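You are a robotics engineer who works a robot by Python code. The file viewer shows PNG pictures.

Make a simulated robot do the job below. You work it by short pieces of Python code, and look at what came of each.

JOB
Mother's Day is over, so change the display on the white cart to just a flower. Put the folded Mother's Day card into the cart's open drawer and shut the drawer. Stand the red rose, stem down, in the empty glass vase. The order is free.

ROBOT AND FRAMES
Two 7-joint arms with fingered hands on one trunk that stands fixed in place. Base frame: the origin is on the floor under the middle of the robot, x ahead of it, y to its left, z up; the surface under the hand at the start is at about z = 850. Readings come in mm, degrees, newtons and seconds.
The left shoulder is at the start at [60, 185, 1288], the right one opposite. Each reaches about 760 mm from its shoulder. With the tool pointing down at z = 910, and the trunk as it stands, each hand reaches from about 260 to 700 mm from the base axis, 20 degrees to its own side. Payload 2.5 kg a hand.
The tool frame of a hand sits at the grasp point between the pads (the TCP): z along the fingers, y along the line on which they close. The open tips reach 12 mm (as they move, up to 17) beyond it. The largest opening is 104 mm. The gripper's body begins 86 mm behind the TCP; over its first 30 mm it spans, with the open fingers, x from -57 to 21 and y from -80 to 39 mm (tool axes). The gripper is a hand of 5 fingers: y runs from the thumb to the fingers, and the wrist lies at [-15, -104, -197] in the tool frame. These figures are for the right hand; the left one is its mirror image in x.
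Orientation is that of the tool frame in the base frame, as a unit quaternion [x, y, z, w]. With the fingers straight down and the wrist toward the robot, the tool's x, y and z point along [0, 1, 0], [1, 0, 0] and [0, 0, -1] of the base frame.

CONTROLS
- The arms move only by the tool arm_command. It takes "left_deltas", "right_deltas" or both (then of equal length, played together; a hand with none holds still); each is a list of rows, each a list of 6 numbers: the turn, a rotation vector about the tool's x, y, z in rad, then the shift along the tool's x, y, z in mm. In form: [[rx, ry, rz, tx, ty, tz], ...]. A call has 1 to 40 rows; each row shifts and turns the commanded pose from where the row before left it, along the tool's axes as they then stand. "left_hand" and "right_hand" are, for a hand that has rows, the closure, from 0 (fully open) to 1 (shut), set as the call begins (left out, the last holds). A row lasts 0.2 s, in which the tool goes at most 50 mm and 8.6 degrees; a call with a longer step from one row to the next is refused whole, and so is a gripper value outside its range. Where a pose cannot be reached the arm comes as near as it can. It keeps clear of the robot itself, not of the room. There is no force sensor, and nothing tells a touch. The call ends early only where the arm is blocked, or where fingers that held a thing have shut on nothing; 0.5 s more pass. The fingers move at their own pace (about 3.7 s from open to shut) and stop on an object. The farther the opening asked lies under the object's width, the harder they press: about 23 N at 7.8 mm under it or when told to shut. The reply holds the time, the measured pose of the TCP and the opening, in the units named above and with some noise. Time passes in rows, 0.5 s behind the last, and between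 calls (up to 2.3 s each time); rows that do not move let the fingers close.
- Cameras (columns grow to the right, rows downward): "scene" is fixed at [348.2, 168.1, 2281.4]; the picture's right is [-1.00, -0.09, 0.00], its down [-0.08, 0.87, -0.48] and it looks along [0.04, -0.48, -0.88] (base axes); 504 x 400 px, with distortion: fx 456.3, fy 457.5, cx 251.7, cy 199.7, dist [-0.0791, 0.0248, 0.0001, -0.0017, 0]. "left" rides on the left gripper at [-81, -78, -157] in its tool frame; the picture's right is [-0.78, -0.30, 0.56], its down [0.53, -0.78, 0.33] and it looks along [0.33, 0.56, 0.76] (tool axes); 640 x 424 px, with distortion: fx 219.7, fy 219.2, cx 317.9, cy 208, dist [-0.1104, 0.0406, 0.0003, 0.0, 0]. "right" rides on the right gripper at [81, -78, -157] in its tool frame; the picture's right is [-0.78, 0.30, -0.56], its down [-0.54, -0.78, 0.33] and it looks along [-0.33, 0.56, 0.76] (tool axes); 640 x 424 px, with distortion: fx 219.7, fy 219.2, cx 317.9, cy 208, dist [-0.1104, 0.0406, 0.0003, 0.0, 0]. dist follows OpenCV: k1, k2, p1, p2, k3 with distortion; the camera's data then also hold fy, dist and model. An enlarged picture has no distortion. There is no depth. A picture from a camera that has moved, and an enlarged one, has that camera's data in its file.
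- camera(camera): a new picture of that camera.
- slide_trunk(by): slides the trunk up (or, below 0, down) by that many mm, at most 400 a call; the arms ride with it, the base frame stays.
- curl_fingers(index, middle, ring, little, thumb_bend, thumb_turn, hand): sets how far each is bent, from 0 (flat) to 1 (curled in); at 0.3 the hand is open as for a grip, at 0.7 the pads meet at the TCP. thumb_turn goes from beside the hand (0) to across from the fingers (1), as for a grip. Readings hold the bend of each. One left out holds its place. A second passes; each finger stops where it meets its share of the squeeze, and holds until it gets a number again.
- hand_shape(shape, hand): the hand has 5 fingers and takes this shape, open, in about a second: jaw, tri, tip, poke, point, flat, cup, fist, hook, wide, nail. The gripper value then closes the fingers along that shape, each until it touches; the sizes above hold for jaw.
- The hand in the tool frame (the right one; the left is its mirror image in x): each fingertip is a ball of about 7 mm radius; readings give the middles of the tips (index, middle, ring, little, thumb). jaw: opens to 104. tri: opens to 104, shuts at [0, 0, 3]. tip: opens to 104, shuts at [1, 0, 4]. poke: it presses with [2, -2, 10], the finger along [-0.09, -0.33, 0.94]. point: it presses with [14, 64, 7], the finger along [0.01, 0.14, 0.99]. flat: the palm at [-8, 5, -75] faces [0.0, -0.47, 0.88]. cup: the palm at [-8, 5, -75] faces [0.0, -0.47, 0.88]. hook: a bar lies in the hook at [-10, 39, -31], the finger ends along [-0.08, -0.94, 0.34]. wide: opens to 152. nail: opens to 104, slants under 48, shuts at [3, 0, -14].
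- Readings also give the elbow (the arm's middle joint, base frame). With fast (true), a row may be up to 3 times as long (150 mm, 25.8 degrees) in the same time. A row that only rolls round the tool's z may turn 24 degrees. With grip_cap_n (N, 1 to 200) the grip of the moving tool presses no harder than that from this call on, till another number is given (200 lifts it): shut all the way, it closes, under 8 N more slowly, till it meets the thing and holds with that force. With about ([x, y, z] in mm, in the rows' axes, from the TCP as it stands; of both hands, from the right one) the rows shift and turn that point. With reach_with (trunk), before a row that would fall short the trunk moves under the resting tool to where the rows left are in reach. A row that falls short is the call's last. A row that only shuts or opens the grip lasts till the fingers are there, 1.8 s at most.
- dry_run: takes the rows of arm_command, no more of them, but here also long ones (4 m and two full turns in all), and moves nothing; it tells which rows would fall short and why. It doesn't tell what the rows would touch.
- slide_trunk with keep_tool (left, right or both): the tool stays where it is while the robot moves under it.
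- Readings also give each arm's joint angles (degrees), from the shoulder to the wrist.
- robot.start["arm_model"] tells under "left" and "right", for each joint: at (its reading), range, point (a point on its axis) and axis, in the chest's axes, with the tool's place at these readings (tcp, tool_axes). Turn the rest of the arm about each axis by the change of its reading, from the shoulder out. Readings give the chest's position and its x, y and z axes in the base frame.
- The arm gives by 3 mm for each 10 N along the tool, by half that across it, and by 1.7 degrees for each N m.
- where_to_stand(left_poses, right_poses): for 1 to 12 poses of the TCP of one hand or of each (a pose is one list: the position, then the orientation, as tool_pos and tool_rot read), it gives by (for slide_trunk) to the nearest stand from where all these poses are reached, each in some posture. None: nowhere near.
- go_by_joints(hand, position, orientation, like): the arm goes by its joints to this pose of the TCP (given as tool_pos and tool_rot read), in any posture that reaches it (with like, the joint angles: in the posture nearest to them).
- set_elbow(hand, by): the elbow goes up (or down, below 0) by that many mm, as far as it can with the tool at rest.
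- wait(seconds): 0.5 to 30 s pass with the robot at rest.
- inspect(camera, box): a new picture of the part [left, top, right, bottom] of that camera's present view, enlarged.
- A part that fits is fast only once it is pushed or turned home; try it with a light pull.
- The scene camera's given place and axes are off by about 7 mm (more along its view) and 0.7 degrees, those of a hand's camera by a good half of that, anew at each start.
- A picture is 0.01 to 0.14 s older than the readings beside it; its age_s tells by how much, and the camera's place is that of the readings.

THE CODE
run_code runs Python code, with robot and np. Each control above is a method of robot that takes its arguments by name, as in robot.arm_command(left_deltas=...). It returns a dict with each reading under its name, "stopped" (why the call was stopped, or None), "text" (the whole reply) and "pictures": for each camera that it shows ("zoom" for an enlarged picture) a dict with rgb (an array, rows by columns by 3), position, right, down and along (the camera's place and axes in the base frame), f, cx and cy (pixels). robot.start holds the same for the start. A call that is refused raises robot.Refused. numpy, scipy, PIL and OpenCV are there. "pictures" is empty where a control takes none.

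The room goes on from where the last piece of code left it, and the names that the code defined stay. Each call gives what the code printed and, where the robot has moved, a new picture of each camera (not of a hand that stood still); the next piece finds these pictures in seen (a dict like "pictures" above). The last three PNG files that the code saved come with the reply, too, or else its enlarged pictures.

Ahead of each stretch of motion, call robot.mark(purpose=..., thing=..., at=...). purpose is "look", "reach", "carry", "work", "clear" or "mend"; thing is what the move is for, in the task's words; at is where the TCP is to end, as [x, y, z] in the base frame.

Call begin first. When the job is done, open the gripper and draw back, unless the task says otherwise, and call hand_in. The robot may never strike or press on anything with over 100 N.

Request:
begin()

```text
The code runs in /workdir/runs/start0.
clock: 0.0
left_tool_pos: [510.9, -54.0, 1343.8]
left_tool_rot: [0.707, 0.708, -0.002, -0.001]
left_width: 103.5
left_shape: jaw
left_bend: [0.3, 0.3, 0.3, 0.3, 0.3, 0.97]
left_fingertips: [[-6.4, 58.2, 2.4], [10.5, 58.8, 3.6], [27.8, 59.8, -0.2], [43.2, 57.4, -18.5], [-1.1, -58.9, 1.7]]
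left_joint angles: [110.0, -4.1, -58.3, 57.1, 56.7, -106.2, 51.6]
left_elbow: [309.3, 149.7, 1390.7]
right_tool_pos: [332.2, -418.4, 1346.5]
right_tool_rot: [0.707, 0.707, 0.0, 0.0]
right_width: 103.6
right_shape: jaw
right_bend: [0.3, 0.3, 0.3, 0.3, 0.3, 0.97]
right_fingertips: [[5.7, 57.9, 3.4], [-11.5, 58.7, 3.9], [-28.4, 59.2, 0.2], [-43.3, 56.4, -19.5], [-0.3, -59.6, 1.7]]
right_joint angles: [30.3, 105.9, 13.1, 92.9, 106.1, -95.1, 6.4]
right_elbow: [39.9, -441.3, 1364.9]
trunk travel left (down, up): [-683.0, 257.0]
chest position: [-0.3, 1.3, 1287.6]
chest axes: [[1.0, 0.0002, 0.0], [-0.0002, 1.0, 0.0], [0.0, 0.0, 1.0]]
at 0 s; pictures: scene, right, left
```

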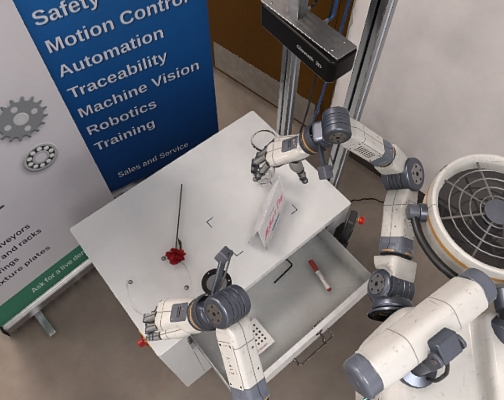

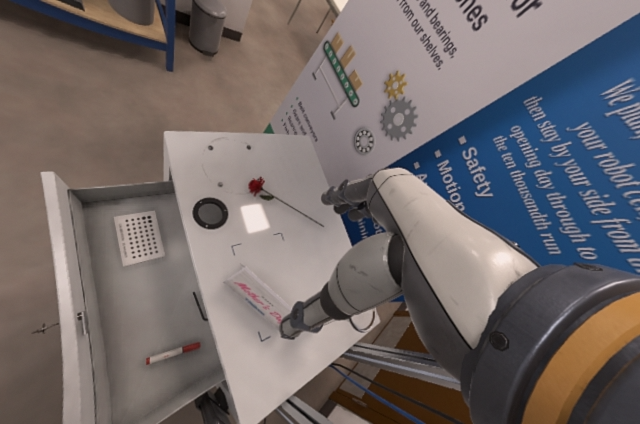

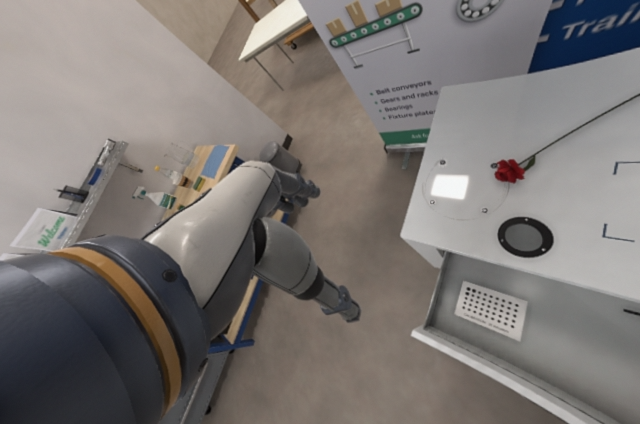

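```python
import numpy as np, json
from PIL import Image
s=robot.start
print(s.keys())
print(s['text'])
print(json.dumps(s['arm_model'],default=lambda o:np.array(o).tolist()))
for k,p in s['pictures'].items():
    print(k,{a:b for a,b in p.items() if a!='rgb'})
r=robot.inspect(camera='scene',box=[130,100,380,300])
print(r['text'])
print({a:b for a,b in r['pictures']['zoom'].items() if a!='rgb'}, r['pictures']['zoom']['rgb'].shape)
```

```text
dict_keys(['stopped', 'text', 'clock', 'left_tool_pos', 'left_tool_rot', 'left_width', 'left_shape', 'left_bend', 'left_fingertips', 'left_joint angles', 'left_elbow', 'right_tool_pos', 'right_tool_rot', 'right_width', 'right_shape', 'right_bend', 'right_fingertips', 'right_joint angles', 'right_elbow', 'trunk travel left (down, up)', 'chest position', 'chest axes', 'pictures', 'arm_model'])
clock: 0.0
left_tool_pos: [510.9, -54.0, 1343.8]
left_tool_rot: [0.707, 0.708, -0.002, -0.001]
left_width: 103.5
left_shape: jaw
left_bend: [0.3, 0.3, 0.3, 0.3, 0.3, 0.97]
left_fingertips: [[-6.4, 58.2, 2.4], [10.5, 58.8, 3.6], [27.8, 59.8, -0.2], [43.2, 57.4, -18.5], [-1.1, -58.9, 1.7]]
left_joint angles: [110.0, -4.1, -58.3, 57.1, 56.7, -106.2, 51.6]
left_elbow: [309.3, 149.7, 1390.7]
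right_tool_pos: [332.2, -418.4, 1346.5]
right_tool_rot: [0.707, 0.707, 0.0, 0.0]
right_width: 103.6
right_shape: jaw
right_bend: [0.3, 0.3, 0.3, 0.3, 0.3, 0.97]
right_fingertips: [[5.7, 57.9, 3.4], [-11.5, 58.7, 3.9], [-28.4, 59.2, 0.2], [-43.3, 56.4, -19.5], [-0.3, -59.6, 1.7]]
right_joint angles: [30.3, 105.9, 13.1, 92.9, 106.1, -95.1, 6.4]
right_elbow: [39.9, -441.3, 1364.9]
trunk travel left (down, up): [-683.0, 257.0]
chest position: [-0.3, 1.3, 1287.6]
chest axes: [[1.0, 0.0002, 0.0], [-0.0002, 1.0, 0.0], [0.0, 0.0, 1.0]]
{"left": {"at": [110.01, -4.14, -58.32, 57.09, 56.73, -106.24, 51.61], "range": [[-66.0, 170.0], [-23.0, 147.0], [-147.0, 147.0], [2.0, 144.0], [-164.0, 164.0], [-115.0, 115.0], [-172.0, 172.0]], "point": [[60.0, 126.2, 0.0], [60.0, 185.0, 0.0], [135.9, 179.1, 27.7], [308.3, 148.5, 101.6], [352.4, 94.0, 150.7], [407.1, -38.9, 253.6], [440.2, -38.9, 209.6]], "axis": [[0.0, -1.0, 0.0], [-0.3423, 0.0, 0.9396], [-0.9371, 0.0722, -0.3414], [0.2556, -0.5239, -0.8125], [-0.3098, 0.7518, -0.5821], [-0.6254, -0.6223, -0.4707], [-0.6009, -0.0007, 0.7993]], "slides": [false, false, false, false, false, false, false], "tcp": [511.4, -53.8, 56.2], "tool_axes": [[-0.0017, 1.0, -0.0004], [1.0, 0.0017, -0.0011], [-0.0011, -0.0004, -1.0]]}, "right": {"at": [30.27, 105.85, 13.14, 92.94, 106.1, -95.11, 6.4], "range": [[-66.0, 170.0], [-23.0, 147.0], [-147.0, 147.0], [2.0, 144.0], [-164.0, 164.0], [-115.0, 115.0], [-172.0, 172.0]], "point": [[60.0, -126.2, 0.0], [60.0, -185.0, 0.0], [48.8, -262.9, 19.1], [37.4, -443.5, 77.3], [96.7, -453.4, 138.2], [227.0, -433.7, 256.1], [260.1, -433.7, 212.1]], "axis": [[0.0, -1.0, 0.0], [-0.8637, 0.0, -0.5041], [-0.1377, -0.962, 0.2359], [-0.6685, 0.266, 0.6945], [0.7369, 0.1113, 0.6668], [0.0893, -0.9937, 0.0673], [0.6018, 0.0, -0.7987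]], "slides": [false, false, false, false, false, false, false], "tcp": [331.4, -418.7, 58.8], "tool_axes": [[-0.0002, 1.0, -0.0002], [1.0, 0.0002, -0.0001], [-0.0001, -0.0002, -1.0]]}}
scene {'position': array([ 348.2,  168.1, 2281.4]), 'right': array([-0.9959, -0.0905,  0.    ]), 'down': array([-0.0795,  0.8741, -0.4792]), 'along': array([ 0.0434, -0.4772, -0.8777]), 'f': 456.3, 'cx': 251.7, 'cy': 199.7, 'fy': 457.5, 'dist': array([-0.0791,  0.0248,  0.0001, -0.0017,  0.    ]), 'model': 'radial', 'age_s': 0.091}
right {'position': array([ 254.1, -335.9, 1503.4]), 'right': array([ 0.2964, -0.7751,  0.5581]), 'down': array([-0.7767, -0.5356, -0.3314]), 'along': array([ 0.5557, -0.3353, -0.7607]), 'f': 219.7, 'cx': 317.9, 'cy': 208.0, 'fy': 219.2, 'dist': array([-0.1104,  0.0406,  0.0003,  0.    ,  0.    ]), 'model': 'radial', 'age_s': 0.09}
left {'position': array([ 433.1, -136.3, 1500.7]), 'right': array([-0.2947, -0.7766, -0.5568]), 'down': array([-0.7783,  0.5331, -0.3318]), 'along': array([ 0.5545,  0.3355, -0.7615]), 'f': 219.7, 'cx': 317.9, 'cy': 208.0, 'fy': 219.2, 'dist': array([-0.1104,  0.0406,  0.0003,  0.    ,  0.    ]), 'model': 'radial', 'age_s': 0.079}
1.96 times; it has an f, cx and cy of its own
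{'position': array([ 348.2,  168.1, 2281.4]), 'right': array([-0.9959, -0.0905,  0.    ]), 'down': array([-0.0795,  0.8741, -0.4792]), 'along': array([ 0.0434, -0.4772, -0.8777]), 'f': 894.8, 'cx': 244.9, 'cy': 197.1, 'age_s': 0.091} (396, 504, 3)
at 0 s; pictures: 002_zoom.png
```

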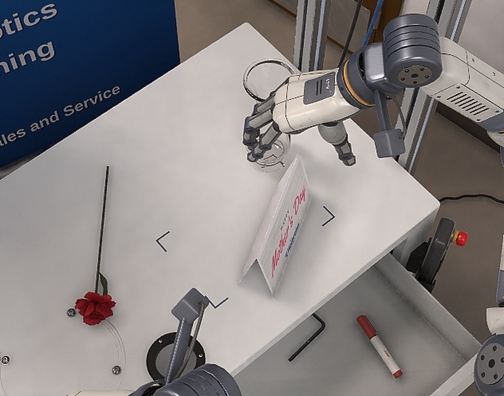

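```python
Z={}
def zoom(name,cam,box):
    r=robot.inspect(camera=cam,box=box)
    Z[name]=r['pictures']['zoom']
    return Z[name]
zoom('s_card','scene',[235,170,319,254])
zoom('s_vase','scene',[230,115,314,199])
zoom('s_rose','scene',[130,175,230,275])
for k in Z: print(k,Z[k]['rgb'].shape,Z[k]['f'],Z[k]['cx'],Z[k]['cy'])
```

```text
s_card (396, 504, 3) 2148.0 132.2 139.8
s_vase (396, 504, 3) 2143.7 155.9 398.6
s_rose (396, 504, 3) 1797.7 536.0 97.4
at 0 s; pictures: 003_zoom.png, 004_zoom.png, 005_zoom.png
```

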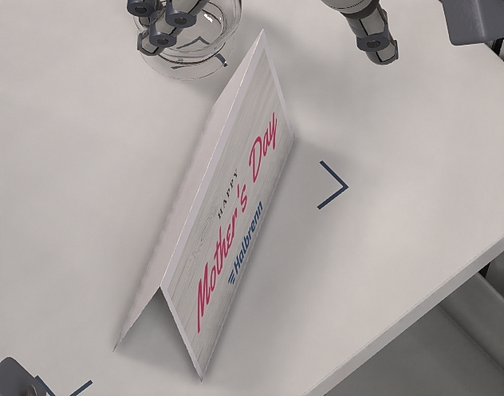

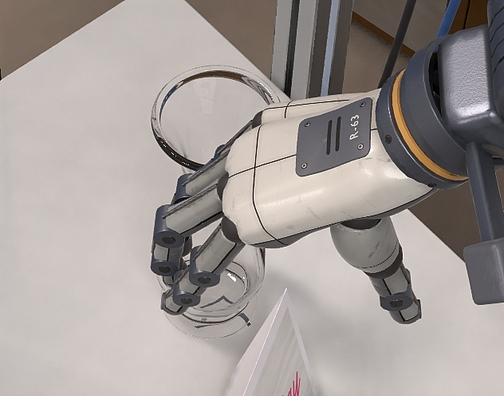

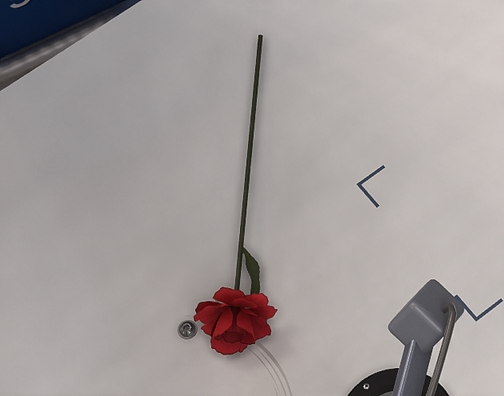

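```python
zoom('r_card','right',[205,250,325,350])
zoom('r_vase','right',[300,270,410,350])
zoom('r_rose','right',[230,160,340,240])
for k in Z: print(k,Z[k]['rgb'].shape,Z[k]['f'],Z[k]['cx'],Z[k]['cy'])
```

```text
s_card (396, 504, 3) 2148.0 132.2 139.8
s_vase (396, 504, 3) 2143.7 155.9 398.6
s_rose (396, 504, 3) 1797.7 536.0 97.4
r_card (422, 640, 3) 849.7 538.0 -163.5
r_vase (422, 640, 3) 1055.3 130.6 -301.1
r_rose (422, 640, 3) 1132.2 494.4 253.7
at 0 s; pictures: 006_zoom.png, 007_zoom.png, 008_zoom.png
```

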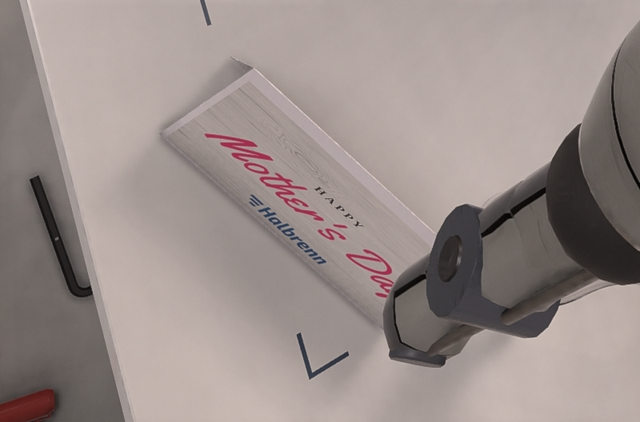

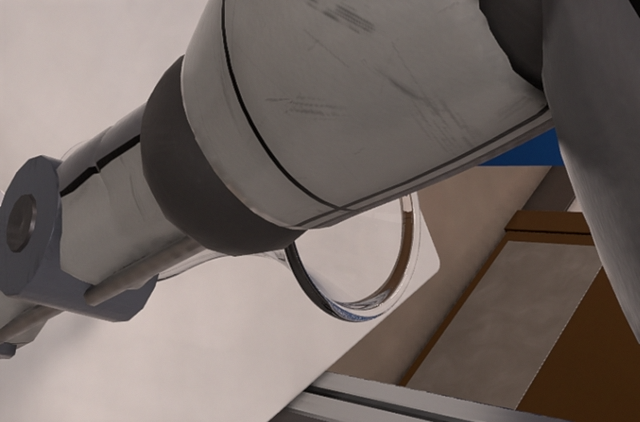

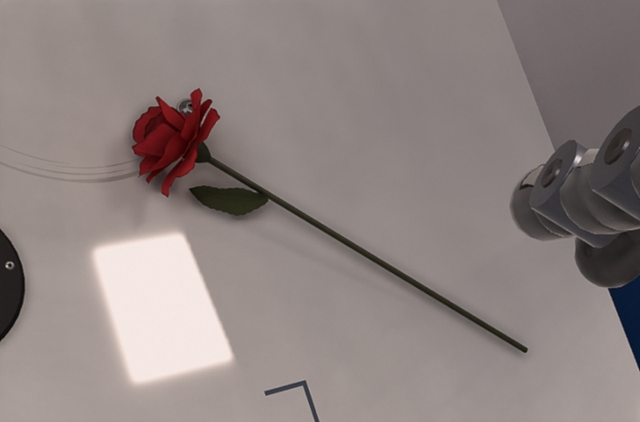

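```python
zoom('s_drawer','scene',[190,210,400,400])
zoom('r_drawer','right',[10,150,310,424])
zoom('l_rose','left',[470,80,640,200])
for k in Z: print(k,Z[k]['rgb'].shape,Z[k]['f'],Z[k]['cx'],Z[k]['cy'])
```

```text
s_card (396, 504, 3) 2148.0 132.2 139.8
s_vase (396, 504, 3) 2143.7 155.9 398.6
s_rose (396, 504, 3) 1797.7 536.0 97.4
r_card (422, 640, 3) 849.7 538.0 -163.5
r_vase (422, 640, 3) 1055.3 130.6 -301.1
r_rose (422, 640, 3) 1132.2 494.4 253.7
s_drawer (396, 504, 3) 928.7 160.7 -20.9
r_drawer (422, 640, 3) 314.9 556.5 88.1
l_rose (422, 640, 3) 716.3 -485.9 450.0
at 0 s; pictures: 009_zoom.png, 010_zoom.png, 011_zoom.png
```

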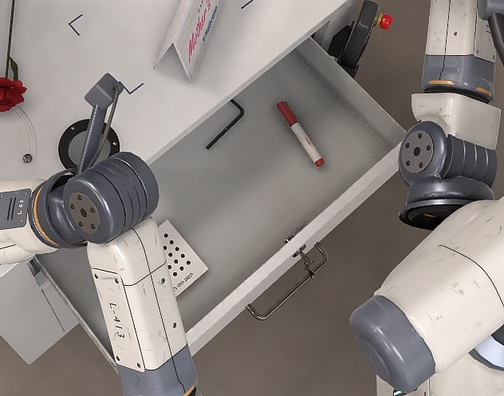

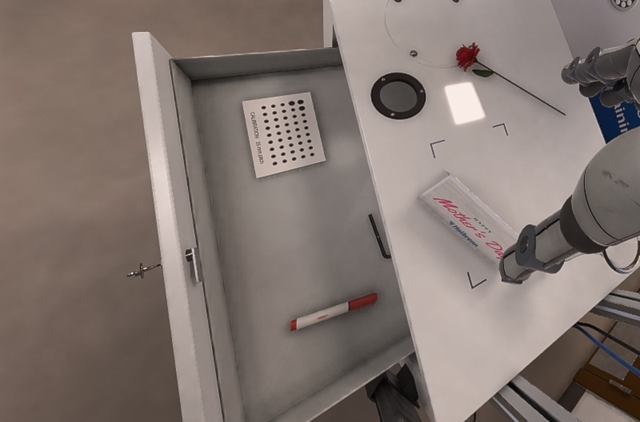

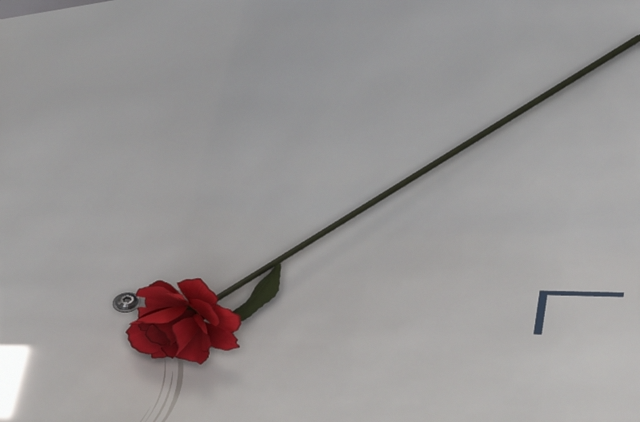

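```python
import cv2
from scipy.spatial.transform import Rotation as Rot
np.set_printoptions(precision=1,suppress=True,linewidth=160)
def ray(p,uv):
    if 'dist' in p and p['dist'] is not None:
        K=np.array([[p['f'],0,p['cx']],[0,p.get('fy',p['f']),p['cy']],[0,0,1]])
        x,y=cv2.undistortPointsIter(np.array([[uv]],float),K,np.array(p['dist'],float),None,None,(3,100,1e-9))[0,0]
    else:
        x=(uv[0]-p['cx'])/p['f']; y=(uv[1]-p['cy'])/p['f']
    d=np.array(p['along'])+x*np.array(p['right'])+y*np.array(p['down'])
    return np.array(p['position'],float),d/np.linalg.norm(d)
def onz(p,uv,z):
    o,d=ray(p,uv); return o+d*(z-o[2])/d[2]
def tri(*obs):
    A=np.zeros((3,3));b=np.zeros(3);rs=[ray(p,uv) for p,uv in obs]
    for o,d in rs:
        M=np.eye(3)-np.outer(d,d);A+=M;b+=M@o
    X=np.linalg.solve(A,b)
    return X,np.array([np.linalg.norm(np.cross(X-o,d)) for o,d in rs])
def proj(p,X):
    v=np.array(X,float)-p['position']
    x=v@p['right']/(v@p['along']);y=v@p['down']/(v@p['along'])
    if 'dist' in p and p['dist'] is not None:
        k1,k2,p1,p2,k3=p['dist'];r2=x*x+y*y;k=1+k1*r2+k2*r2*r2+k3*r2**3
        x,y=x*k+2*p1*x*y+p2*(r2+2*x*x),y*k+p1*(r2+2*y*y)+2*p2*x*y
        return np.array([p['cx']+p['f']*x,p['cy']+p['fy']*y]).T
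    return np.array([p['cx']+p['f']*x,p['cy']+p['f']*y]).T
print('rose tip',tri((Z['s_rose'],(260,36)),(Z['r_rose'],(526,350))))
print('leaf joint',tri((Z['s_rose'],(241,249)),(Z['r_rose'],(270,197)),(Z['l_rose'],(279,261))))
print('screw',tri((Z['s_rose'],(186.5,328.5)),(Z['r_rose'],(186,107)),(Z['l_rose'],(125,302))))
print('mark1',tri((Z['s_rose'],(358,184)),(Z['r_rose'],(305,382)),(Z['l_rose'],(542,293))))
print('mark2',tri((Z['s_card'],(347,187)),(Z['r_card'],(311,377))))
print('card ridge end',tri((Z['s_card'],(161,287)),(Z['r_card'],(253,67))))
print('card front foot',tri((Z['s_card'],(201,381)),(Z['r_card'],(161,134))))
print('card back foot',tri((Z['s_card'],(113,350)),(Z['r_card'],(232,58))))
print('allen end',tri((Z['s_drawer'],(207,148)),(Z['r_drawer'],(371,214))))
print('marker cap',tri((Z['s_drawer'],(281,103)),(Z['r_drawer'],(377,297))))
print('marker end',tri((Z['s_drawer'],(321,165)),(Z['r_drawer'],(291,326))))
```

```text
rose tip (array([ 687.3, -678.3,  823.6]), array([10.2, 10.2]))
leaf joint (array([ 660.2, -450.1,  853.1]), array([12.6,  3.7,  9.1]))
screw (array([ 699. , -378. ,  830.2]), array([9. , 0.6, 8.7]))
mark1 (array([ 570.6, -533.1,  827.2]), array([12.1,  4.6,  7.6]))
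mark2 (array([ 240.1, -705. ,  621.2]), array([0.2, 0.2]))
card ridge end (array([ 387.1, -455.5,  930. ]), array([3.3, 3.3]))
card front foot (array([ 353. , -452.5,  768.8]), array([0.7, 0.7]))
card back foot (array([ 422.7, -469.8,  776.9]), array([2.7, 2.7]))
allen end (array([ 310. , -408.2,  557.4]), array([1.3, 1.3]))
marker cap (array([ 164.6, -520.3,  540.5]), array([5.7, 5.7]))
marker end (array([  87.9, -388.3,  582.6]), array([8.4, 8.4]))
at 0 s; pictures: none, as the robot has not moved
```

```python
zoom('s_a','scene',[60,195,230,355])
zoom('r_a','right',[150,115,330,250])
zoom('l_a','left',[390,60,640,290])
```

```text
at 0 s; pictures: 012_zoom.png, 013_zoom.png, 014_zoom.png
```

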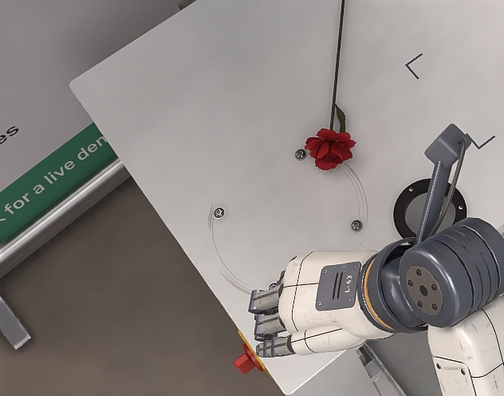

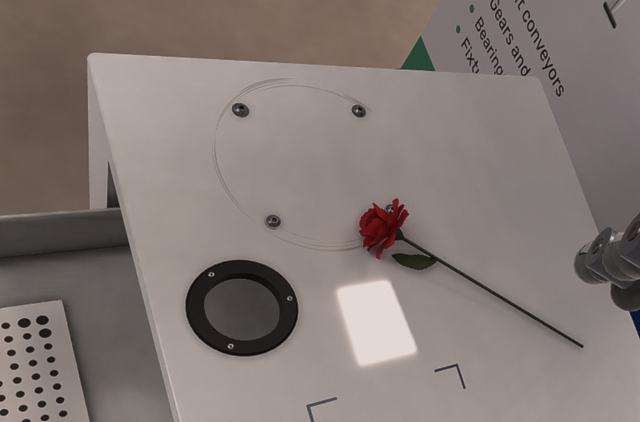

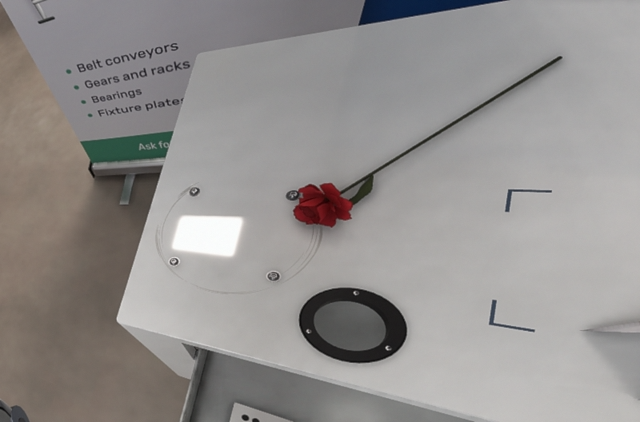

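```python
zoom('s_b','scene',[225,100,385,240])
zoom('r_b','right',[190,230,420,424])
zoom('l_b','left',[390,230,640,424])
```

```text
at 0 s; pictures: 015_zoom.png, 016_zoom.png, 017_zoom.png
```

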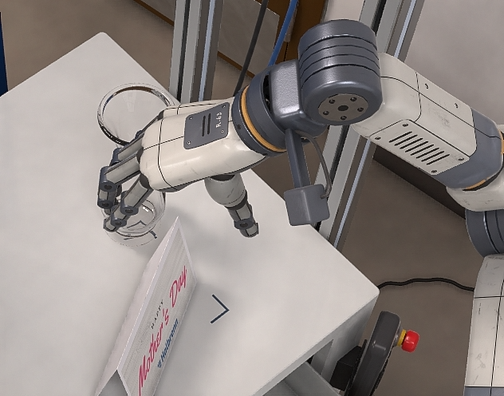

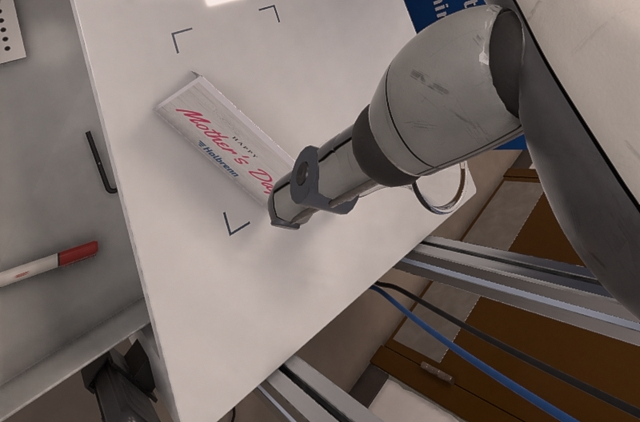

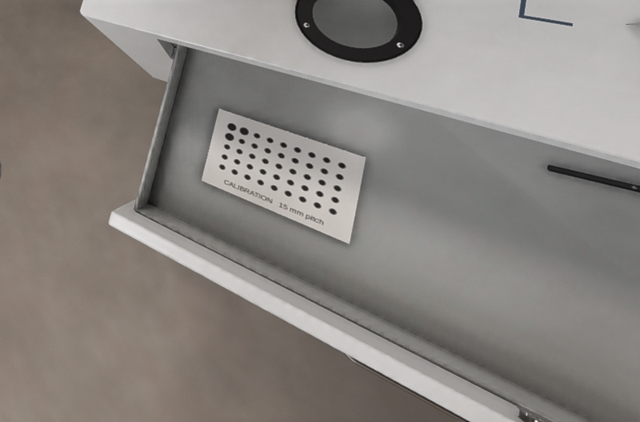

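```python
from scipy.optimize import least_squares
# name: (list of (pic,uv), plane group or None)
F={
'screwA':([('s_rose',(186.5,328.5)),('r_rose',(186,107)),('l_rose',(125,302))],'screw'),
'screwB':([('s_a',(356.5,225.5)),('r_a',(273,220.5)),('l_a',(273.7,275.5))],'screw'),
'screwC':([('s_a',(219,213)),('r_a',(359,110.5)),('l_a',(194.5,191))],'screw'),
'screwD':([('r_a',(240,109.5)),('l_a',(174,261.5))],'screw'),
'mark1':([('s_rose',(358.5,184)),('r_rose',(305,382.5)),('l_rose',(543,293.5))],'top'),
'mark3':([('s_a',(476,148.5)),('r_a',(308.5,405.5)),('l_a',(491.5,323.5)),('l_b',(522,15.5))],'top'),
'mark2':([('s_card',(346.5,187)),('r_card',(311,376.5))],'top'),
'tip':([('s_rose',(260.5,35.5)),('r_rose',(526.5,350)),('l_a',(561,58))],None),
'cFL':([('s_a',(286,397)),('r_a',(87,53)),('l_a',(116,320))],'top'),
'cBL':([('s_a',(68,83)),('r_a',(539,77)),('l_a',(198,53))],'top'),
'cBR':([('s_b',(103,30)),('r_b',(477,191))],'top'),
'allen':([('s_drawer',(207,148)),('r_drawer',(371,214)),('l_b',(548,167.5))],None),
'backfoot':([('s_card',(113,350)),('r_card',(232,58)),('l_a',(583,329.5))],'top'),
'frontfoot':([('s_card',(201,381)),('r_card',(161,134))],'top'),
'ridge1':([('s_card',(161,287)),('r_card',(253,67))],None),
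'calA':([('r_drawer',(242,100)),('l_b',(202,180))],'cal'),
'calB':([('r_drawer',(310,92.5)),('l_b',(219,108.5))],'cal'),
'calC':([('r_drawer',(325.5,161)),('l_b',(366,157))],'cal'),
'calD':([('r_drawer',(256.5,178.5)),('l_b',(350,243.5)),('s_drawer',(208,268))],'cal'),
'ring1':([('r_a',(211.5,274)),('l_a',(308.5,331))],'ring'),
'ring2':([('r_a',(290,298)),('l_a',(356.5,293)),('s_rose',(366,386))],'ring'),
'ring3':([('r_a',(231,346)),('l_a',(388.5,348))],'ring'),
'dFL':([('r_drawer',(133,32.5)),('l_b',(110,213))],None),
}
def corr(p,e):
    q=dict(p);R=np.array([p['right'],p['down'],p['along']]).T
    R2=R@Rot.from_rotvec(np.radians(e[:3])).as_matrix()
    q['right'],q['down'],q['along']=R2.T;q['position']=np.array(p['position'])+R@e[3:6];return q
def fit(F,verbose=True):
    names=list(F);X0=np.array([tri(*[(Z[k],uv) for k,uv in F[n][0]])[0] for n in names])
    def res(v):
        E={'s':v[0:6],'r':v[6:12],'l':v[12:18]};g={'top':v[18],'screw':v[18]+v[19],'ring':v[18]+v[20],'cal':v[21]}
        X=v[22:].reshape(-1,3);out=[]
        C={}
        for n,x in zip(names,X):
            for k,uv in F[n][0]:
                if k not in C: C[k]=corr(Z[k],E[k[0]])
                out+=list((proj(C[k],x)-uv)/(1.6 if n[0]=='c' and n[1]!='a' else 0.8))
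            if F[n][1]: out.append((x[2]-g[F[n][1]])/0.5)
        out+=list(v[0:3]/0.5)+list(v[3:6]/[5,5,8])+list(v[6:9]/.3)+list(v[9:12]/3)+list(v[12:15]/.3)+list(v[15:18]/3)
        out+=[(v[18]-850)/10,(v[19]-3)/2,(v[20]-3)/3]
        return np.array(out)
    sol=least_squares(res,np.r_[np.zeros(18),850,3,3,700,X0.ravel()],loss='soft_l1')
    v=sol.x;cov=np.linalg.inv(sol.jac.T@sol.jac);sd=np.sqrt(np.diag(cov))
    E={'s':v[0:6],'r':v[6:12],'l':v[12:18]}
    P=dict(zip(names,v[22:].reshape(-1,3)))
    if verbose:
        with np.printoptions(precision=2): print(E,v[18:22],sd[18:22],'cost',sol.cost,len(sol.fun), np.abs(sol.fun).max())
        for i,n in enumerate(names): print(n,P[n],sd[22+3*i:25+3*i])
    return E,P,v[18]
E,P,ZT=fit(F)
```

```text
{'s': array([ 0.54,  0.18,  0.04, -0.89, -3.64,  1.85]), 'r': array([0.26, 0.06, 0.43, 0.18, 0.42, 7.98]), 'l': array([ 0.09,  0.08, -0.22, -3.97,  2.48, -1.99])} [849.18   2.68   4.64 657.49] [6.33 1.38 1.73 8.79] cost 29.32205870868858 158 10.886361670513978
screwA [ 691.9 -378.9  851.9] [5.1 4.3 6.5]
screwB [ 599.4 -286.7  851.9] [4.6 4.  6.5]
screwC [ 785.2 -288.   851.8] [5.7 4.2 6.5]
screwD [ 692.2 -194.5  851.8] [5.1 4.1 6.5]
mark1 [ 566.  -530.4  849. ] [4.7 4.7 6.3]
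mark3 [ 449.1 -412.3  849.3] [4.2 4.2 6.3]
mark2 [ 251.9 -606.5  849.2] [4.4 5.2 6.4]
tip [ 676.5 -673.   853.7] [5.5 5.7 6.8]
cFL [651.6 -63.7 849.1] [5.1 4.4 6.3]
cBL [1042.5 -459.   849.2] [7.9 5.4 6.3]
cBR [  449.2 -1047.    849.2] [5.9 8.9 6.3]
allen [ 311.1 -398.   652.2] [ 4.6  5.3 10.9]
backfoot [ 414.9 -458.   849.3] [4.2 4.3 6.3]
frontfoot [ 350.  -439.4  849.2] [4.1 4.3 6.3]
ridge1 [ 381.3 -444.7  990.2] [3.8 3.9 5.9]
calA [408.3 -72.4 657.5] [4.5 4.6 8.8]
calB [ 484.5 -149.6  657.5] [4.7 4.4 8.8]
calC [ 371.8 -261.5  657.5] [4.5 4.4 8.8]
calD [ 295.  -184.3  657.5] [4.4 4.4 8.8]
ring1 [ 515.8 -272.1  853.8] [4.3 3.9 6.3]
ring2 [ 533.6 -342.6  853.9] [4.4 4.  6.3]
ring3 [ 463.8 -323.3  853.8] [4.1 3.9 6.3]
dFL [403.9  41.3 814.8] [4.5 5.  8.6]
at 0 s; pictures: none, as the robot has not moved
```

```python
def C(k): return corr(Z[k],E[k[0]])
for n in F:
    print(n,[(k,np.round(proj(C(k),P[n])-uv,1)) for k,uv in F[n][0]])
```

```text
screwA [('s_rose', array([0., 2.])), ('r_rose', array([ 1.3, -0.1])), ('l_rose', array([0.2, 0.4]))]
screwB [('s_a', array([-0.4, -0.1])), ('r_a', array([0.2, 0.2])), ('l_a', array([-0.1,  0.7]))]
screwC [('s_a', array([ 0. , -0.4])), ('r_a', array([-0.2, -0.3])), ('l_a', array([0.1, 0.1]))]
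screwD [('r_a', array([ 0. , -0.3])), ('l_a', array([0.4, 0.1]))]
mark1 [('s_rose', array([-0.2,  0.4])), ('r_rose', array([-0.8, -0.3])), ('l_rose', array([ 0.5, -0.6]))]
mark3 [('s_a', array([ 2.2, -0.4])), ('r_a', array([0.3, 0.6])), ('l_a', array([-0.3, -0.1])), ('l_b', array([-0.5,  0. ]))]
mark2 [('s_card', array([0.1, 0.2])), ('r_card', array([ 0.2, -0.1]))]
tip [('s_rose', array([ 0.1, -0.2])), ('r_rose', array([-0.4,  0.1])), ('l_a', array([-0.2, -0.6]))]
cFL [('s_a', array([ 0.2, -1.2])), ('r_a', array([ 0. , -1.1])), ('l_a', array([0. , 1.1]))]
cBL [('s_a', array([-0., -0.])), ('r_a', array([-0.6, -0.3])), ('l_a', array([ 0.4, -0.5]))]
cBR [('s_b', array([ 0.1, -0. ])), ('r_b', array([ 0. , -0.1]))]
allen [('s_drawer', array([-0.3,  0.2])), ('r_drawer', array([-1. ,  0.4])), ('l_b', array([ 0.2, -0.4]))]
backfoot [('s_card', array([ 0.3, -0.2])), ('r_card', array([0.6, 0.1])), ('l_a', array([-0.7,  0.8]))]
frontfoot [('s_card', array([-0.2, -0. ])), ('r_card', array([-0. ,  0.1]))]
ridge1 [('s_card', array([-0.2, -0.2])), ('r_card', array([-0.2,  0.1]))]
calA [('r_drawer', array([-0. ,  1.3])), ('l_b', array([-0.3, -0.2]))]
calB [('r_drawer', array([-0.3, -0.6])), ('l_b', array([ 0.4, -0.1]))]
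calC [('r_drawer', array([ 0.2, -0.4])), ('l_b', array([0.1, 0.2]))]
calD [('r_drawer', array([0.1, 0. ])), ('l_b', array([-0.1,  0. ])), ('s_drawer', array([ 0.2, -0.1]))]
ring1 [('r_a', array([-0.1, -0.1])), ('l_a', array([ 0.1, -0.1]))]
ring2 [('r_a', array([-0.3,  0.4])), ('l_a', array([ 0. , -0.2])), ('s_rose', array([-0.3,  0. ]))]
ring3 [('r_a', array([-0.1,  0.1])), ('l_a', array([-0. , -0.1]))]
dFL [('r_drawer', array([ 1.1, -0.2])), ('l_b', array([-0.4,  8.7]))]
at 0 s; pictures: none, as the robot has not moved
```

```python
F.pop('dFL')
E,P,ZT=fit(F)
sc=C('s_card')
zr=P['ridge1'][2]
print('ridge2',onz(sc,(263,29),zr),'frontfoot2',onz(sc,(295,139),ZT))
for z in (970,980,990,1000): print(z,onz(sc,(161,287),z),onz(sc,(263,29),z))
sv=C('s_vase')
print('vase base',onz(sv,(212,293),ZT))
print('vase rim',tri((sv,(219,123)),(C('r_b'),(440,180))))
zoom('s_handle','scene',[280,290,380,375])
zoom('r_handle','right',[20,270,130,380])
zoom('l_handle','left',[400,290,560,410])
```

```text
{'s': array([ 0.55,  0.21,  0.01, -0.95, -3.33,  1.97]), 'r': array([0.28, 0.02, 0.41, 0.44, 0.69, 6.7 ]), 'l': array([ 0.07,  0.18, -0.19, -4.79,  2.68, -1.52])} [850.38   3.03   4.51 659.19] [6.23 1.36 1.71 8.74] cost 18.00825340890056 154 2.5994371922949
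screwA [ 690.6 -378.2  853.5] [5.1 4.4 6.4]
screwB [ 598.1 -286.2  853.4] [4.6 4.1 6.4]
screwC [ 783.6 -287.4  853.4] [5.7 4.3 6.4]
screwD [ 690.8 -194.   853.4] [5.1 4.2 6.4]
mark1 [ 565.  -529.7  850.2] [4.7 4.8 6.3]
mark3 [ 448.3 -411.7  850.5] [4.2 4.3 6.2]
mark2 [ 251.1 -605.9  850.4] [4.4 5.3 6.3]
tip [ 675.2 -671.8  855.4] [5.5 5.7 6.8]
cFL [650.2 -63.3 850.3] [5.  4.5 6.3]
cBL [1040.8 -458.2  850.4] [7.9 5.4 6.3]
cBR [  448.4 -1045.9   850.4] [5.9 8.9 6.3]
allen [ 310.2 -397.5  653.7] [ 4.6  5.4 10.9]
backfoot [ 414.  -457.4  850.4] [4.2 4.4 6.2]
frontfoot [ 349.  -438.9  850.4] [4.1 4.3 6.2]
ridge1 [ 380.5 -444.4  990.8] [3.9 4.  5.8]
calA [407.4 -72.1 659.2] [4.5 4.7 8.8]
calB [ 483.4 -149.4  659.2] [4.7 4.5 8.8]
calC [ 370.8 -261.1  659.2] [4.5 4.5 8.8]
calD [ 294.2 -183.9  659.2] [4.4 4.5 8.7]
ring1 [ 514.8 -271.6  854.9] [4.3 4.  6.2]
ring2 [ 532.6 -342.1  854.9] [4.4 4.1 6.2]
ring3 [ 462.9 -322.7  854.9] [4.1 4.  6.2]
ridge2 [ 324.9 -651.7  990.8] frontfoot2 [ 292.1 -643.9  850.4]
970 [ 380.9 -454.   970. ] [ 324.5 -664.9  970. ]
980 [ 380.6 -449.3  980. ] [ 324.7 -658.6  980. ]
990 [ 380.4 -444.6  990. ] [ 324.9 -652.2  990. ]
1000 [ 380.1 -439.9 1000. ] [ 325.1 -645.9 1000. ]
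vase base [ 380.3 -730.6  850.4]
vase rim (array([ 378.7, -742.4, 1064.3]), array([5.1, 5.1]))
at 0 s; pictures: 018_zoom.png, 019_zoom.png, 020_zoom.png
```

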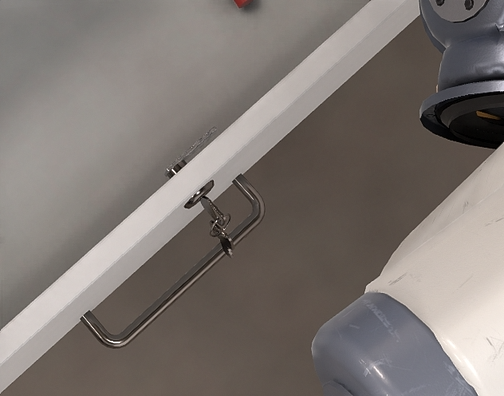

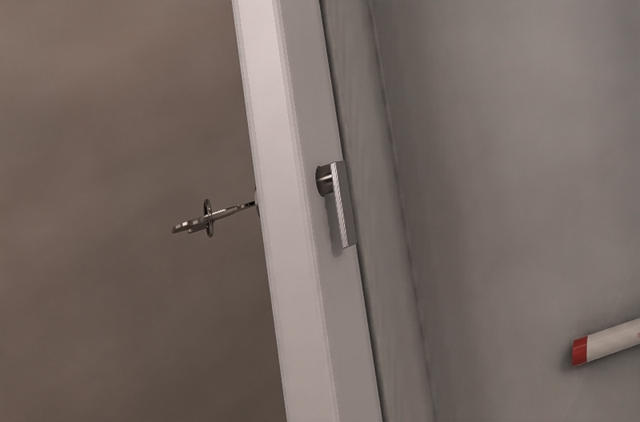

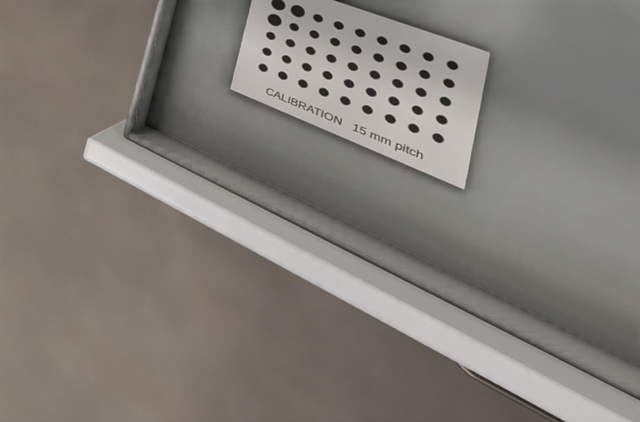

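```python
zoom('l_side','left',[385,225,485,345])
zoom('r_side','right',[30,120,200,240])
zoom('s_side','scene',[300,195,390,300])
```

```text
at 0 s; pictures: 021_zoom.png, 022_zoom.png, 023_zoom.png
```

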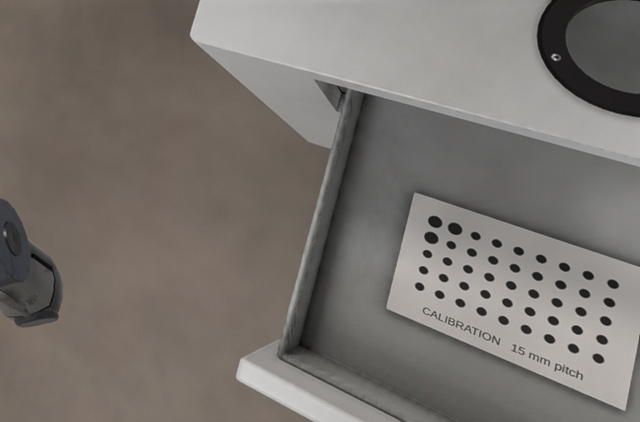

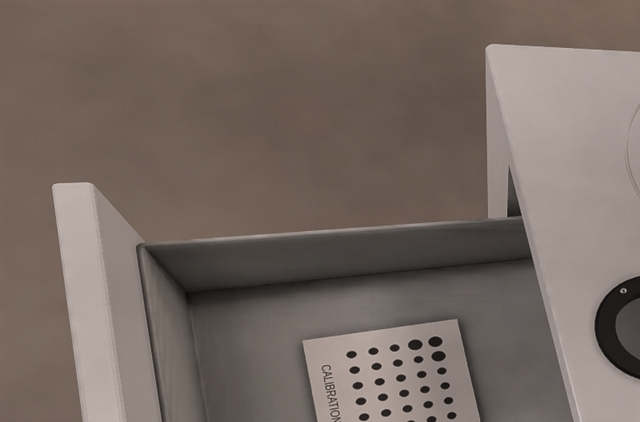

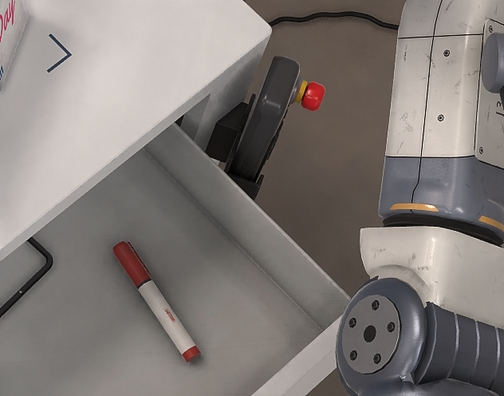

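```python
ea=np.array([1,-1,0])/2**.5; eb=np.array([1,1,0])/2**.5; ez=np.array([0,0,1.])
def ab(X): X=np.array(X);return np.array([X@ea,X@eb,X[...,2]]).T
def xy(a,b,z): return a*ea+b*eb+z*ez
def onplane(p,uv,n,c):
    o,d=ray(p,uv);return o+d*(c-o@n)/(d@n)
L,R_,S=C('l_side'),C('r_side'),C('s_side')
for n,o in {'front outer':((L,(236,376)),(R_,(52,184))),'front inner':((L,(243,358)),(R_,(92,183))),
 'side top corner':((L,(279,357)),(R_,(137,245))),'floor corner':((L,(300,345)),(R_,(188,293))),
 'opening top':((L,(314,79)),(R_,(509,163))),'cFL':((L,(190,35)),(R_,(486,45)))}.items():
    X,e=tri(*o);print(n,ab(X),e)
for n in P: print(n,ab(P[n]))
print('opening top left',ab(onplane(L,(314,79),ea,504)),'opening top right',ab(onplane(S,(210,93),ea,501)),'cFR',ab(onz(S,(272,27),ZT)))
print('bottom body',ab(onplane(L,(309,142),ea,504)))
print('marker',ab(onz(S,(120,245),666)),ab(onz(S,(194,359),666)))
print('allen',ab(onz(S,(50,262),660)),ab(onz(S,(30,240),660)))
print('floor corner R',ab(onz(S,(322,330),657)),ab(onz(S,(146,148),657)))
H=C('s_handle')
for uv in [(0,330),(0,367),(372,0),(410,0)]: print('front top',ab(onz(H,uv,820)))
print('cam',tri((H,(170,172)),(C('r_handle'),(334,163))), ab(tri((H,(170,172)),(C('r_handle'),(334,163)))[0]))
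for uv in [(85,316),(239,179),(200,194)]: print('on front',ab(onplane(H,uv,ea,246)))
```

```text
front outer [253.3 315.5 813.7] [1. 1.]
front inner [269.7 313.7 816.2] [0.1 0.1]
side top corner [271.5 297.8 749.1] [0.3 0.3]
floor corner [275.5 294.3 656.2] [0.5 0.5]
opening top [502.6 315.8 819.4] [0.3 0.3]
cFL [506.3 415.2 848. ] [1.4 1.4]
screwA [755.7 220.9 853.5]
screwB [625.3 220.6 853.4]
screwC [757.3 350.9 853.4]
screwD [625.7 351.3 853.4]
mark1 [774.1  24.9 850.2]
mark3 [608.1  25.9 850.5]
mark2 [ 606.  -250.9  850.4]
tip [952.5   2.4 855.4]
cFL [504.6 415.  850.3]
cBL [1059.9  412.   850.4]
cBR [1056.6 -422.5  850.4]
allen [500.4 -61.8 653.7]
backfoot [616.1 -30.7 850.4]
frontfoot [557.1 -63.5 850.4]
ridge1 [583.3 -45.2 990.8]
calA [339.1 237.1 659.2]
calB [447.4 236.2 659.2]
calC [446.9  77.6 659.2]
calD [338.1  78.  659.2]
ring1 [556.1 172.  854.9]
ring2 [618.5 134.7 854.9]
ring3 [555.5  99.1 854.9]
opening top left [504.  317.5 807.9] opening top right [ 501.  -341.3  814.9] cFR [ 504.2 -420.2  850.4]
bottom body [504.  406.9 105.1]
marker [ 474.9 -221.   666. ] [ 342.3 -194.6  666. ]
allen [ 508.2 -156.3  660. ] [ 538.8 -156.7  660. ]
floor corner R [ 283.2 -316.1  657. ] [ 538.1 -319.9  657. ]
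front top [267.9 147.6 820. ]
front top [250.1 163.3 820. ]
front top [ 266.3 -213.9  820. ]
front top [ 248.4 -235.3  820. ]
cam (array([ 180.1, -207.2,  797.2]), array([1.2, 1.2])) [273.8 -19.1 797.2]
on front [246.   76.6 706.3]
on front [246.  -85.9 684.9]
on front [246.  -18.5 824.4]
at 0 s; pictures: none, as the robot has not moved
```

```python
zoom('s_post','scene',[230,0,430,190])
zoom('r_post','right',[250,250,640,424])
zoom('s_all','scene',[250,100,504,400])
```

```text
at 0 s; pictures: 024_zoom.png, 025_zoom.png, 026_zoom.png
```

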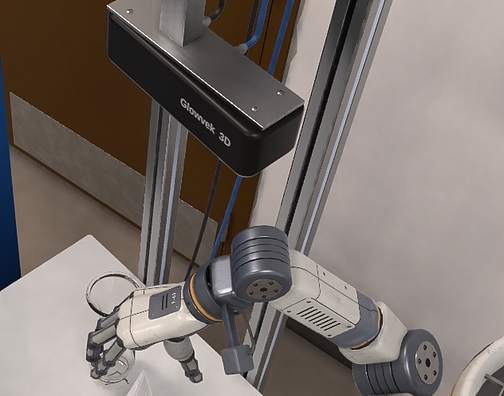

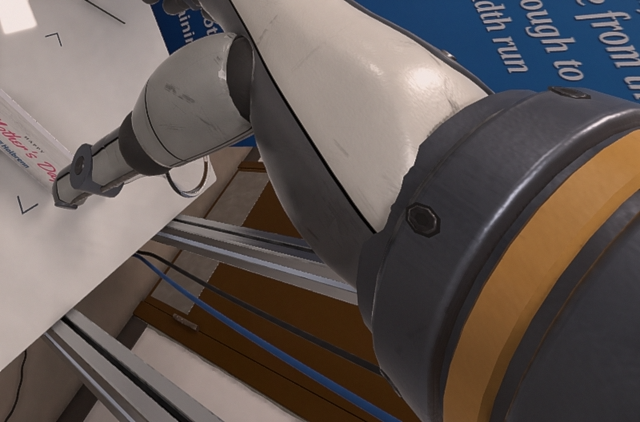

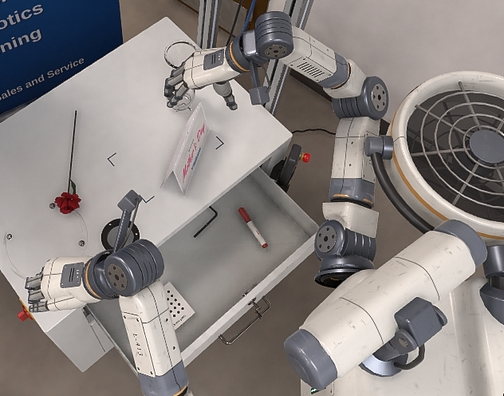

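```python
S=C('s_post')
for z in (1400,1500,1600,1700,1800):
    print(z,'top corners',[ab(onz(S,uv,z))[:2] for uv in [(108,6),(262,131),(305,101)]],'bottom',[ab(onz(S,uv,z))[:2] for uv in [(110,60),(248,177)]])
print('post1',ab(onz(S,(139,279),ZT)),ab(onz(S,(165,298),ZT)),'post2',ab(onz(S,(240,378),ZT)),ab(onz(S,(258,393),ZT)))
Rp=C('r_b');print([ab(onz(Rp,uv,ZT)) for uv in [(262,383),(293,357),(396,264),(428,236)]])
sv=C('s_vase')
print('base',[onz(sv,uv,ZT+3) for uv in [(160,295),(265,285),(210,341)]])
for z in (1050,1070,1090,1110):
    print(z,[onz(sv,uv,z)[:2] for uv in [(151,122),(220,65),(283,100),(185,170)]],[onz(C('r_vase'),uv,z)[:2] for uv in [(283,250),(355,322),(420,220),(310,303)]])
```

```text
1400 top corners [array([1008.6, -412.4]), array([ 688.5, -405.8]), array([ 691. , -490.2])] bottom [array([ 920.1, -340.4]), array([ 642.5, -334.3])]
1500 top corners [array([ 909. , -324.4]), array([ 625.2, -318.5]), array([ 627.5, -393.4])] bottom [array([ 830.6, -260.6]), array([ 584.4, -255.1])]
1600 top corners [array([ 809.4, -236.3]), array([ 562. , -231.2]), array([ 563.9, -296.5])] bottom [array([ 741. , -180.7]), array([ 526.4, -176. ])]
1700 top corners [array([ 709.8, -148.3]), array([ 498.7, -144. ]), array([ 500.3, -199.6])] bottom [array([ 651.5, -100.8]), array([468.3, -96.8])]
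1800 top corners [array([610.2, -60.3]), array([435.4, -56.7]), array([ 436.8, -102.8])] bottom [array([561.9, -21. ]), array([410.3, -17.7])]
post1 [ 908.4 -421.4  850.4] [ 842.8 -429.6  850.4] post2 [ 623.3 -413.8  850.4] [ 580.  -416.5  850.4]
[array([ 592. , -421.7,  850.4]), array([ 637.1, -423.4,  850.4]), array([ 832.1, -423. ,  850.4]), array([ 910.4, -423.9,  850.4])]
base [array([ 420.7, -723.2,  853.4]), array([ 339.3, -739.9,  853.4]), array([ 378.4, -685. ,  853.4])]
1050 [array([ 429.9, -744.3]), array([ 384.9, -799.3]), array([ 337.8, -772.1]), array([ 402.5, -705.1])] [array([ 360.3, -717.7]), array([ 344.4, -772. ]), array([ 405.8, -807.6]), array([ 343.5, -740.8])]
1070 [array([ 428.6, -729.5]), array([ 384.3, -783.6]), array([ 338. , -756.9]), array([ 401.6, -691. ])] [array([ 355.7, -700.8]), array([ 340.6, -752.7]), array([ 399.2, -786.7]), array([ 339.6, -722.9])]
1090 [array([ 427.3, -714.7]), array([ 383.8, -768. ]), array([ 338.2, -741.7]), array([ 400.8, -676.9])] [array([ 351.1, -683.9]), array([ 336.7, -733.4]), array([ 392.6, -765.8]), array([ 335.8, -705. ])]
1110 [array([ 426., -700.]), array([ 383.2, -752.3]), array([ 338.4, -726.5]), array([ 399.9, -662.8])] [array([ 346.5, -667. ]), array([ 332.8, -714.1]), array([ 385.9, -744.8]), array([ 332., -687.])]
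at 0 s; pictures: none, as the robot has not moved
```

```python
from scipy.spatial.transform import Slerp
from scipy.interpolate import PchipInterpolator
R0=Rot.from_matrix(np.array([[0,1,0],[1,0,0],[0,0,-1.]]).T)
def Rz(d): return Rot.from_euler('z',d,degrees=True)
def Rt(ax,d): return Rot.from_euler(ax,d,degrees=True)
def down(az,lean=0,roll=0):  # y tool at azimuth az; lean>0 tilts the fingers toward +y tool
    return Rz(az)*R0*Rt('x',-lean)*Rt('y',roll)
cmd={h:(np.array(s[h+'_tool_pos']),Rot.from_quat(s[h+'_tool_rot'])) for h in('left','right')}
def curve(start,wps,blend=40):
    pts=[start]+list(wps);Ps=[];Qs=[]
    for (p0,r0),(p1,r1) in zip(pts[:-1],pts[1:]):
        p0=np.array(p0,float);p1=np.array(p1,float)
        L=max(np.linalg.norm(p1-p0),np.degrees((r0.inv()*r1).magnitude())*50/8.6,1)
        t=np.linspace(0,1,int(np.ceil(L))+1)[:-1]
        Ps+=list(p0+(p1-p0)*t[:,None]);Qs+=list(Slerp([0,1],Rot.concatenate([r0,r1]))(t).as_quat())
    Ps.append(np.array(pts[-1][0],float));Qs.append(pts[-1][1].as_quat())
    Qs=np.array(Qs)
    for i in range(1,len(Qs)):
        if Qs[i]@Qs[i-1]<0: Qs[i]*=-1
    A=np.c_[np.array(Ps),Qs]
    if blend and len(wps)>1:
        k=np.hanning(2*blend+1);k/=k.sum()
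        A=np.r_[np.repeat(A[:1],2*blend,0),A,np.repeat(A[-1:],2*blend,0)]
        A=np.array([np.convolve(A[:,j],k,'valid') for j in range(7)]).T
    return A
def sample(A,step=40,n=None):
    Rs=Rot.from_quat(A[:,3:])
    ds=np.maximum(np.linalg.norm(np.diff(A[:,:3],axis=0),axis=1),np.degrees((Rs[:-1].inv()*Rs[1:]).magnitude())*50/8.6)+1e-9
    S=np.r_[0,np.cumsum(ds)]
    def prof(n): i=np.arange(n)+.5;return np.minimum(1,np.minimum(i,n-i)/2.0+.1)
    if n is None:
        n=1
        while S[-1]*prof(n).max()/prof(n).sum()>step: n+=1
    t=np.cumsum(prof(n));t=t/t[-1]*S[-1]
    B=np.array([np.interp(t,S,A[:,j]) for j in range(7)]).T
    return [(b[:3],Rot.from_quat(b[3:])) for b in B]
def torows(start,poses):
    p,r=start;rows=[]
    for p1,r1 in poses:
        rows.append([float(x) for x in np.r_[(r.inv()*r1).as_rotvec(),r.inv().apply(np.array(p1)-p)]]);p,r=np.array(p1),r1
    return rows
def plan(h,wps,step=40,blend=40,n=None,start=None):
    st=start or cmd[h];return torows(st,sample(curve(st,wps,blend),step,n))
last=None
def show(r,h):
    print(h,'stopped',r['stopped'],'pos',r[h+'_tool_pos'],'cmd',cmd[h][0],'roterr %.1f'%np.degrees((cmd[h][1].inv()*Rot.from_quat(r[h+'_tool_rot'])).magnitude()),'w',r[h+'_width'],'\n joints',r[h+'_joint angles'],'elbow',r[h+'_elbow'],'chest',r['chest position'],'\n tips',r[h+'_fingertips'],r[h+'_bend'])
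def move(h,wps,step=40,blend=40,hand=None,**kw):
    global last
    a={h+'_deltas':plan(h,wps,step,blend)}
    if hand is not None: a[h+'_hand']=hand
    r=robot.arm_command(**a,**kw);last=r
    cmd[h]=(np.array(wps[-1][0],float),wps[-1][1]);show(r,h)
    if r['stopped']: print(r['text'])
    return r
def dry(h,wps,start=None):
    r=robot.dry_run(**{h+'_deltas':torows(start or cmd[h],wps)});print(r['text']);return r
cardc=np.array([353,-550,0.])
r=dry('right',[(cardc+[0,0,1040],down(-15)),(cardc+[0,0,962],down(-15)),(cardc+[0,0,1010],down(-15)),(xy(390,-60,1010),down(-45)),(xy(390,-60,768),down(-45))])
print({k:v for k,v in r.items() if k!='text'})
for lean in (0,15,30):
    print(lean,robot.where_to_stand(right_poses=[[660,-470,870]+list(down(0,lean).as_quat())])['text'])
```

```text
right hand would fall short: row 4, 5 (row 4: joint 4 at its end (1 is at the shoulder); short by 73.0 mm and 8.0 degrees; another posture of the arm reaches the last pose; with reach_with the robot looks for a place from which the rows are in reach)
right fingertips at the last pose, as now bent (base frame): [[278.0, -355.0, 765.0], [266.0, -368.0, 764.0], [254.0, -380.0, 768.0], [242.0, -389.0, 787.0], [191.0, -277.0, 766.0]]
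{'stopped': None, 'right hand would fall short': 'row 4, 5 (row 4: joint 4 at its end (1 is at the shoulder); short by 73.0 mm and 8.0 degrees; another posture of the arm reaches the last pose; with reach_with the robot looks for a place from which the rows are in reach)', 'right fingertips at the last pose, as now bent (base frame)': [[278.0, -355.0, 765.0], [266.0, -368.0, 764.0], [254.0, -380.0, 768.0], [242.0, -389.0, 787.0], [191.0, -277.0, 766.0]], 'pictures': {}}
0 by: None
15 by: None
30 by: None
at 0 s; pictures: scene
```

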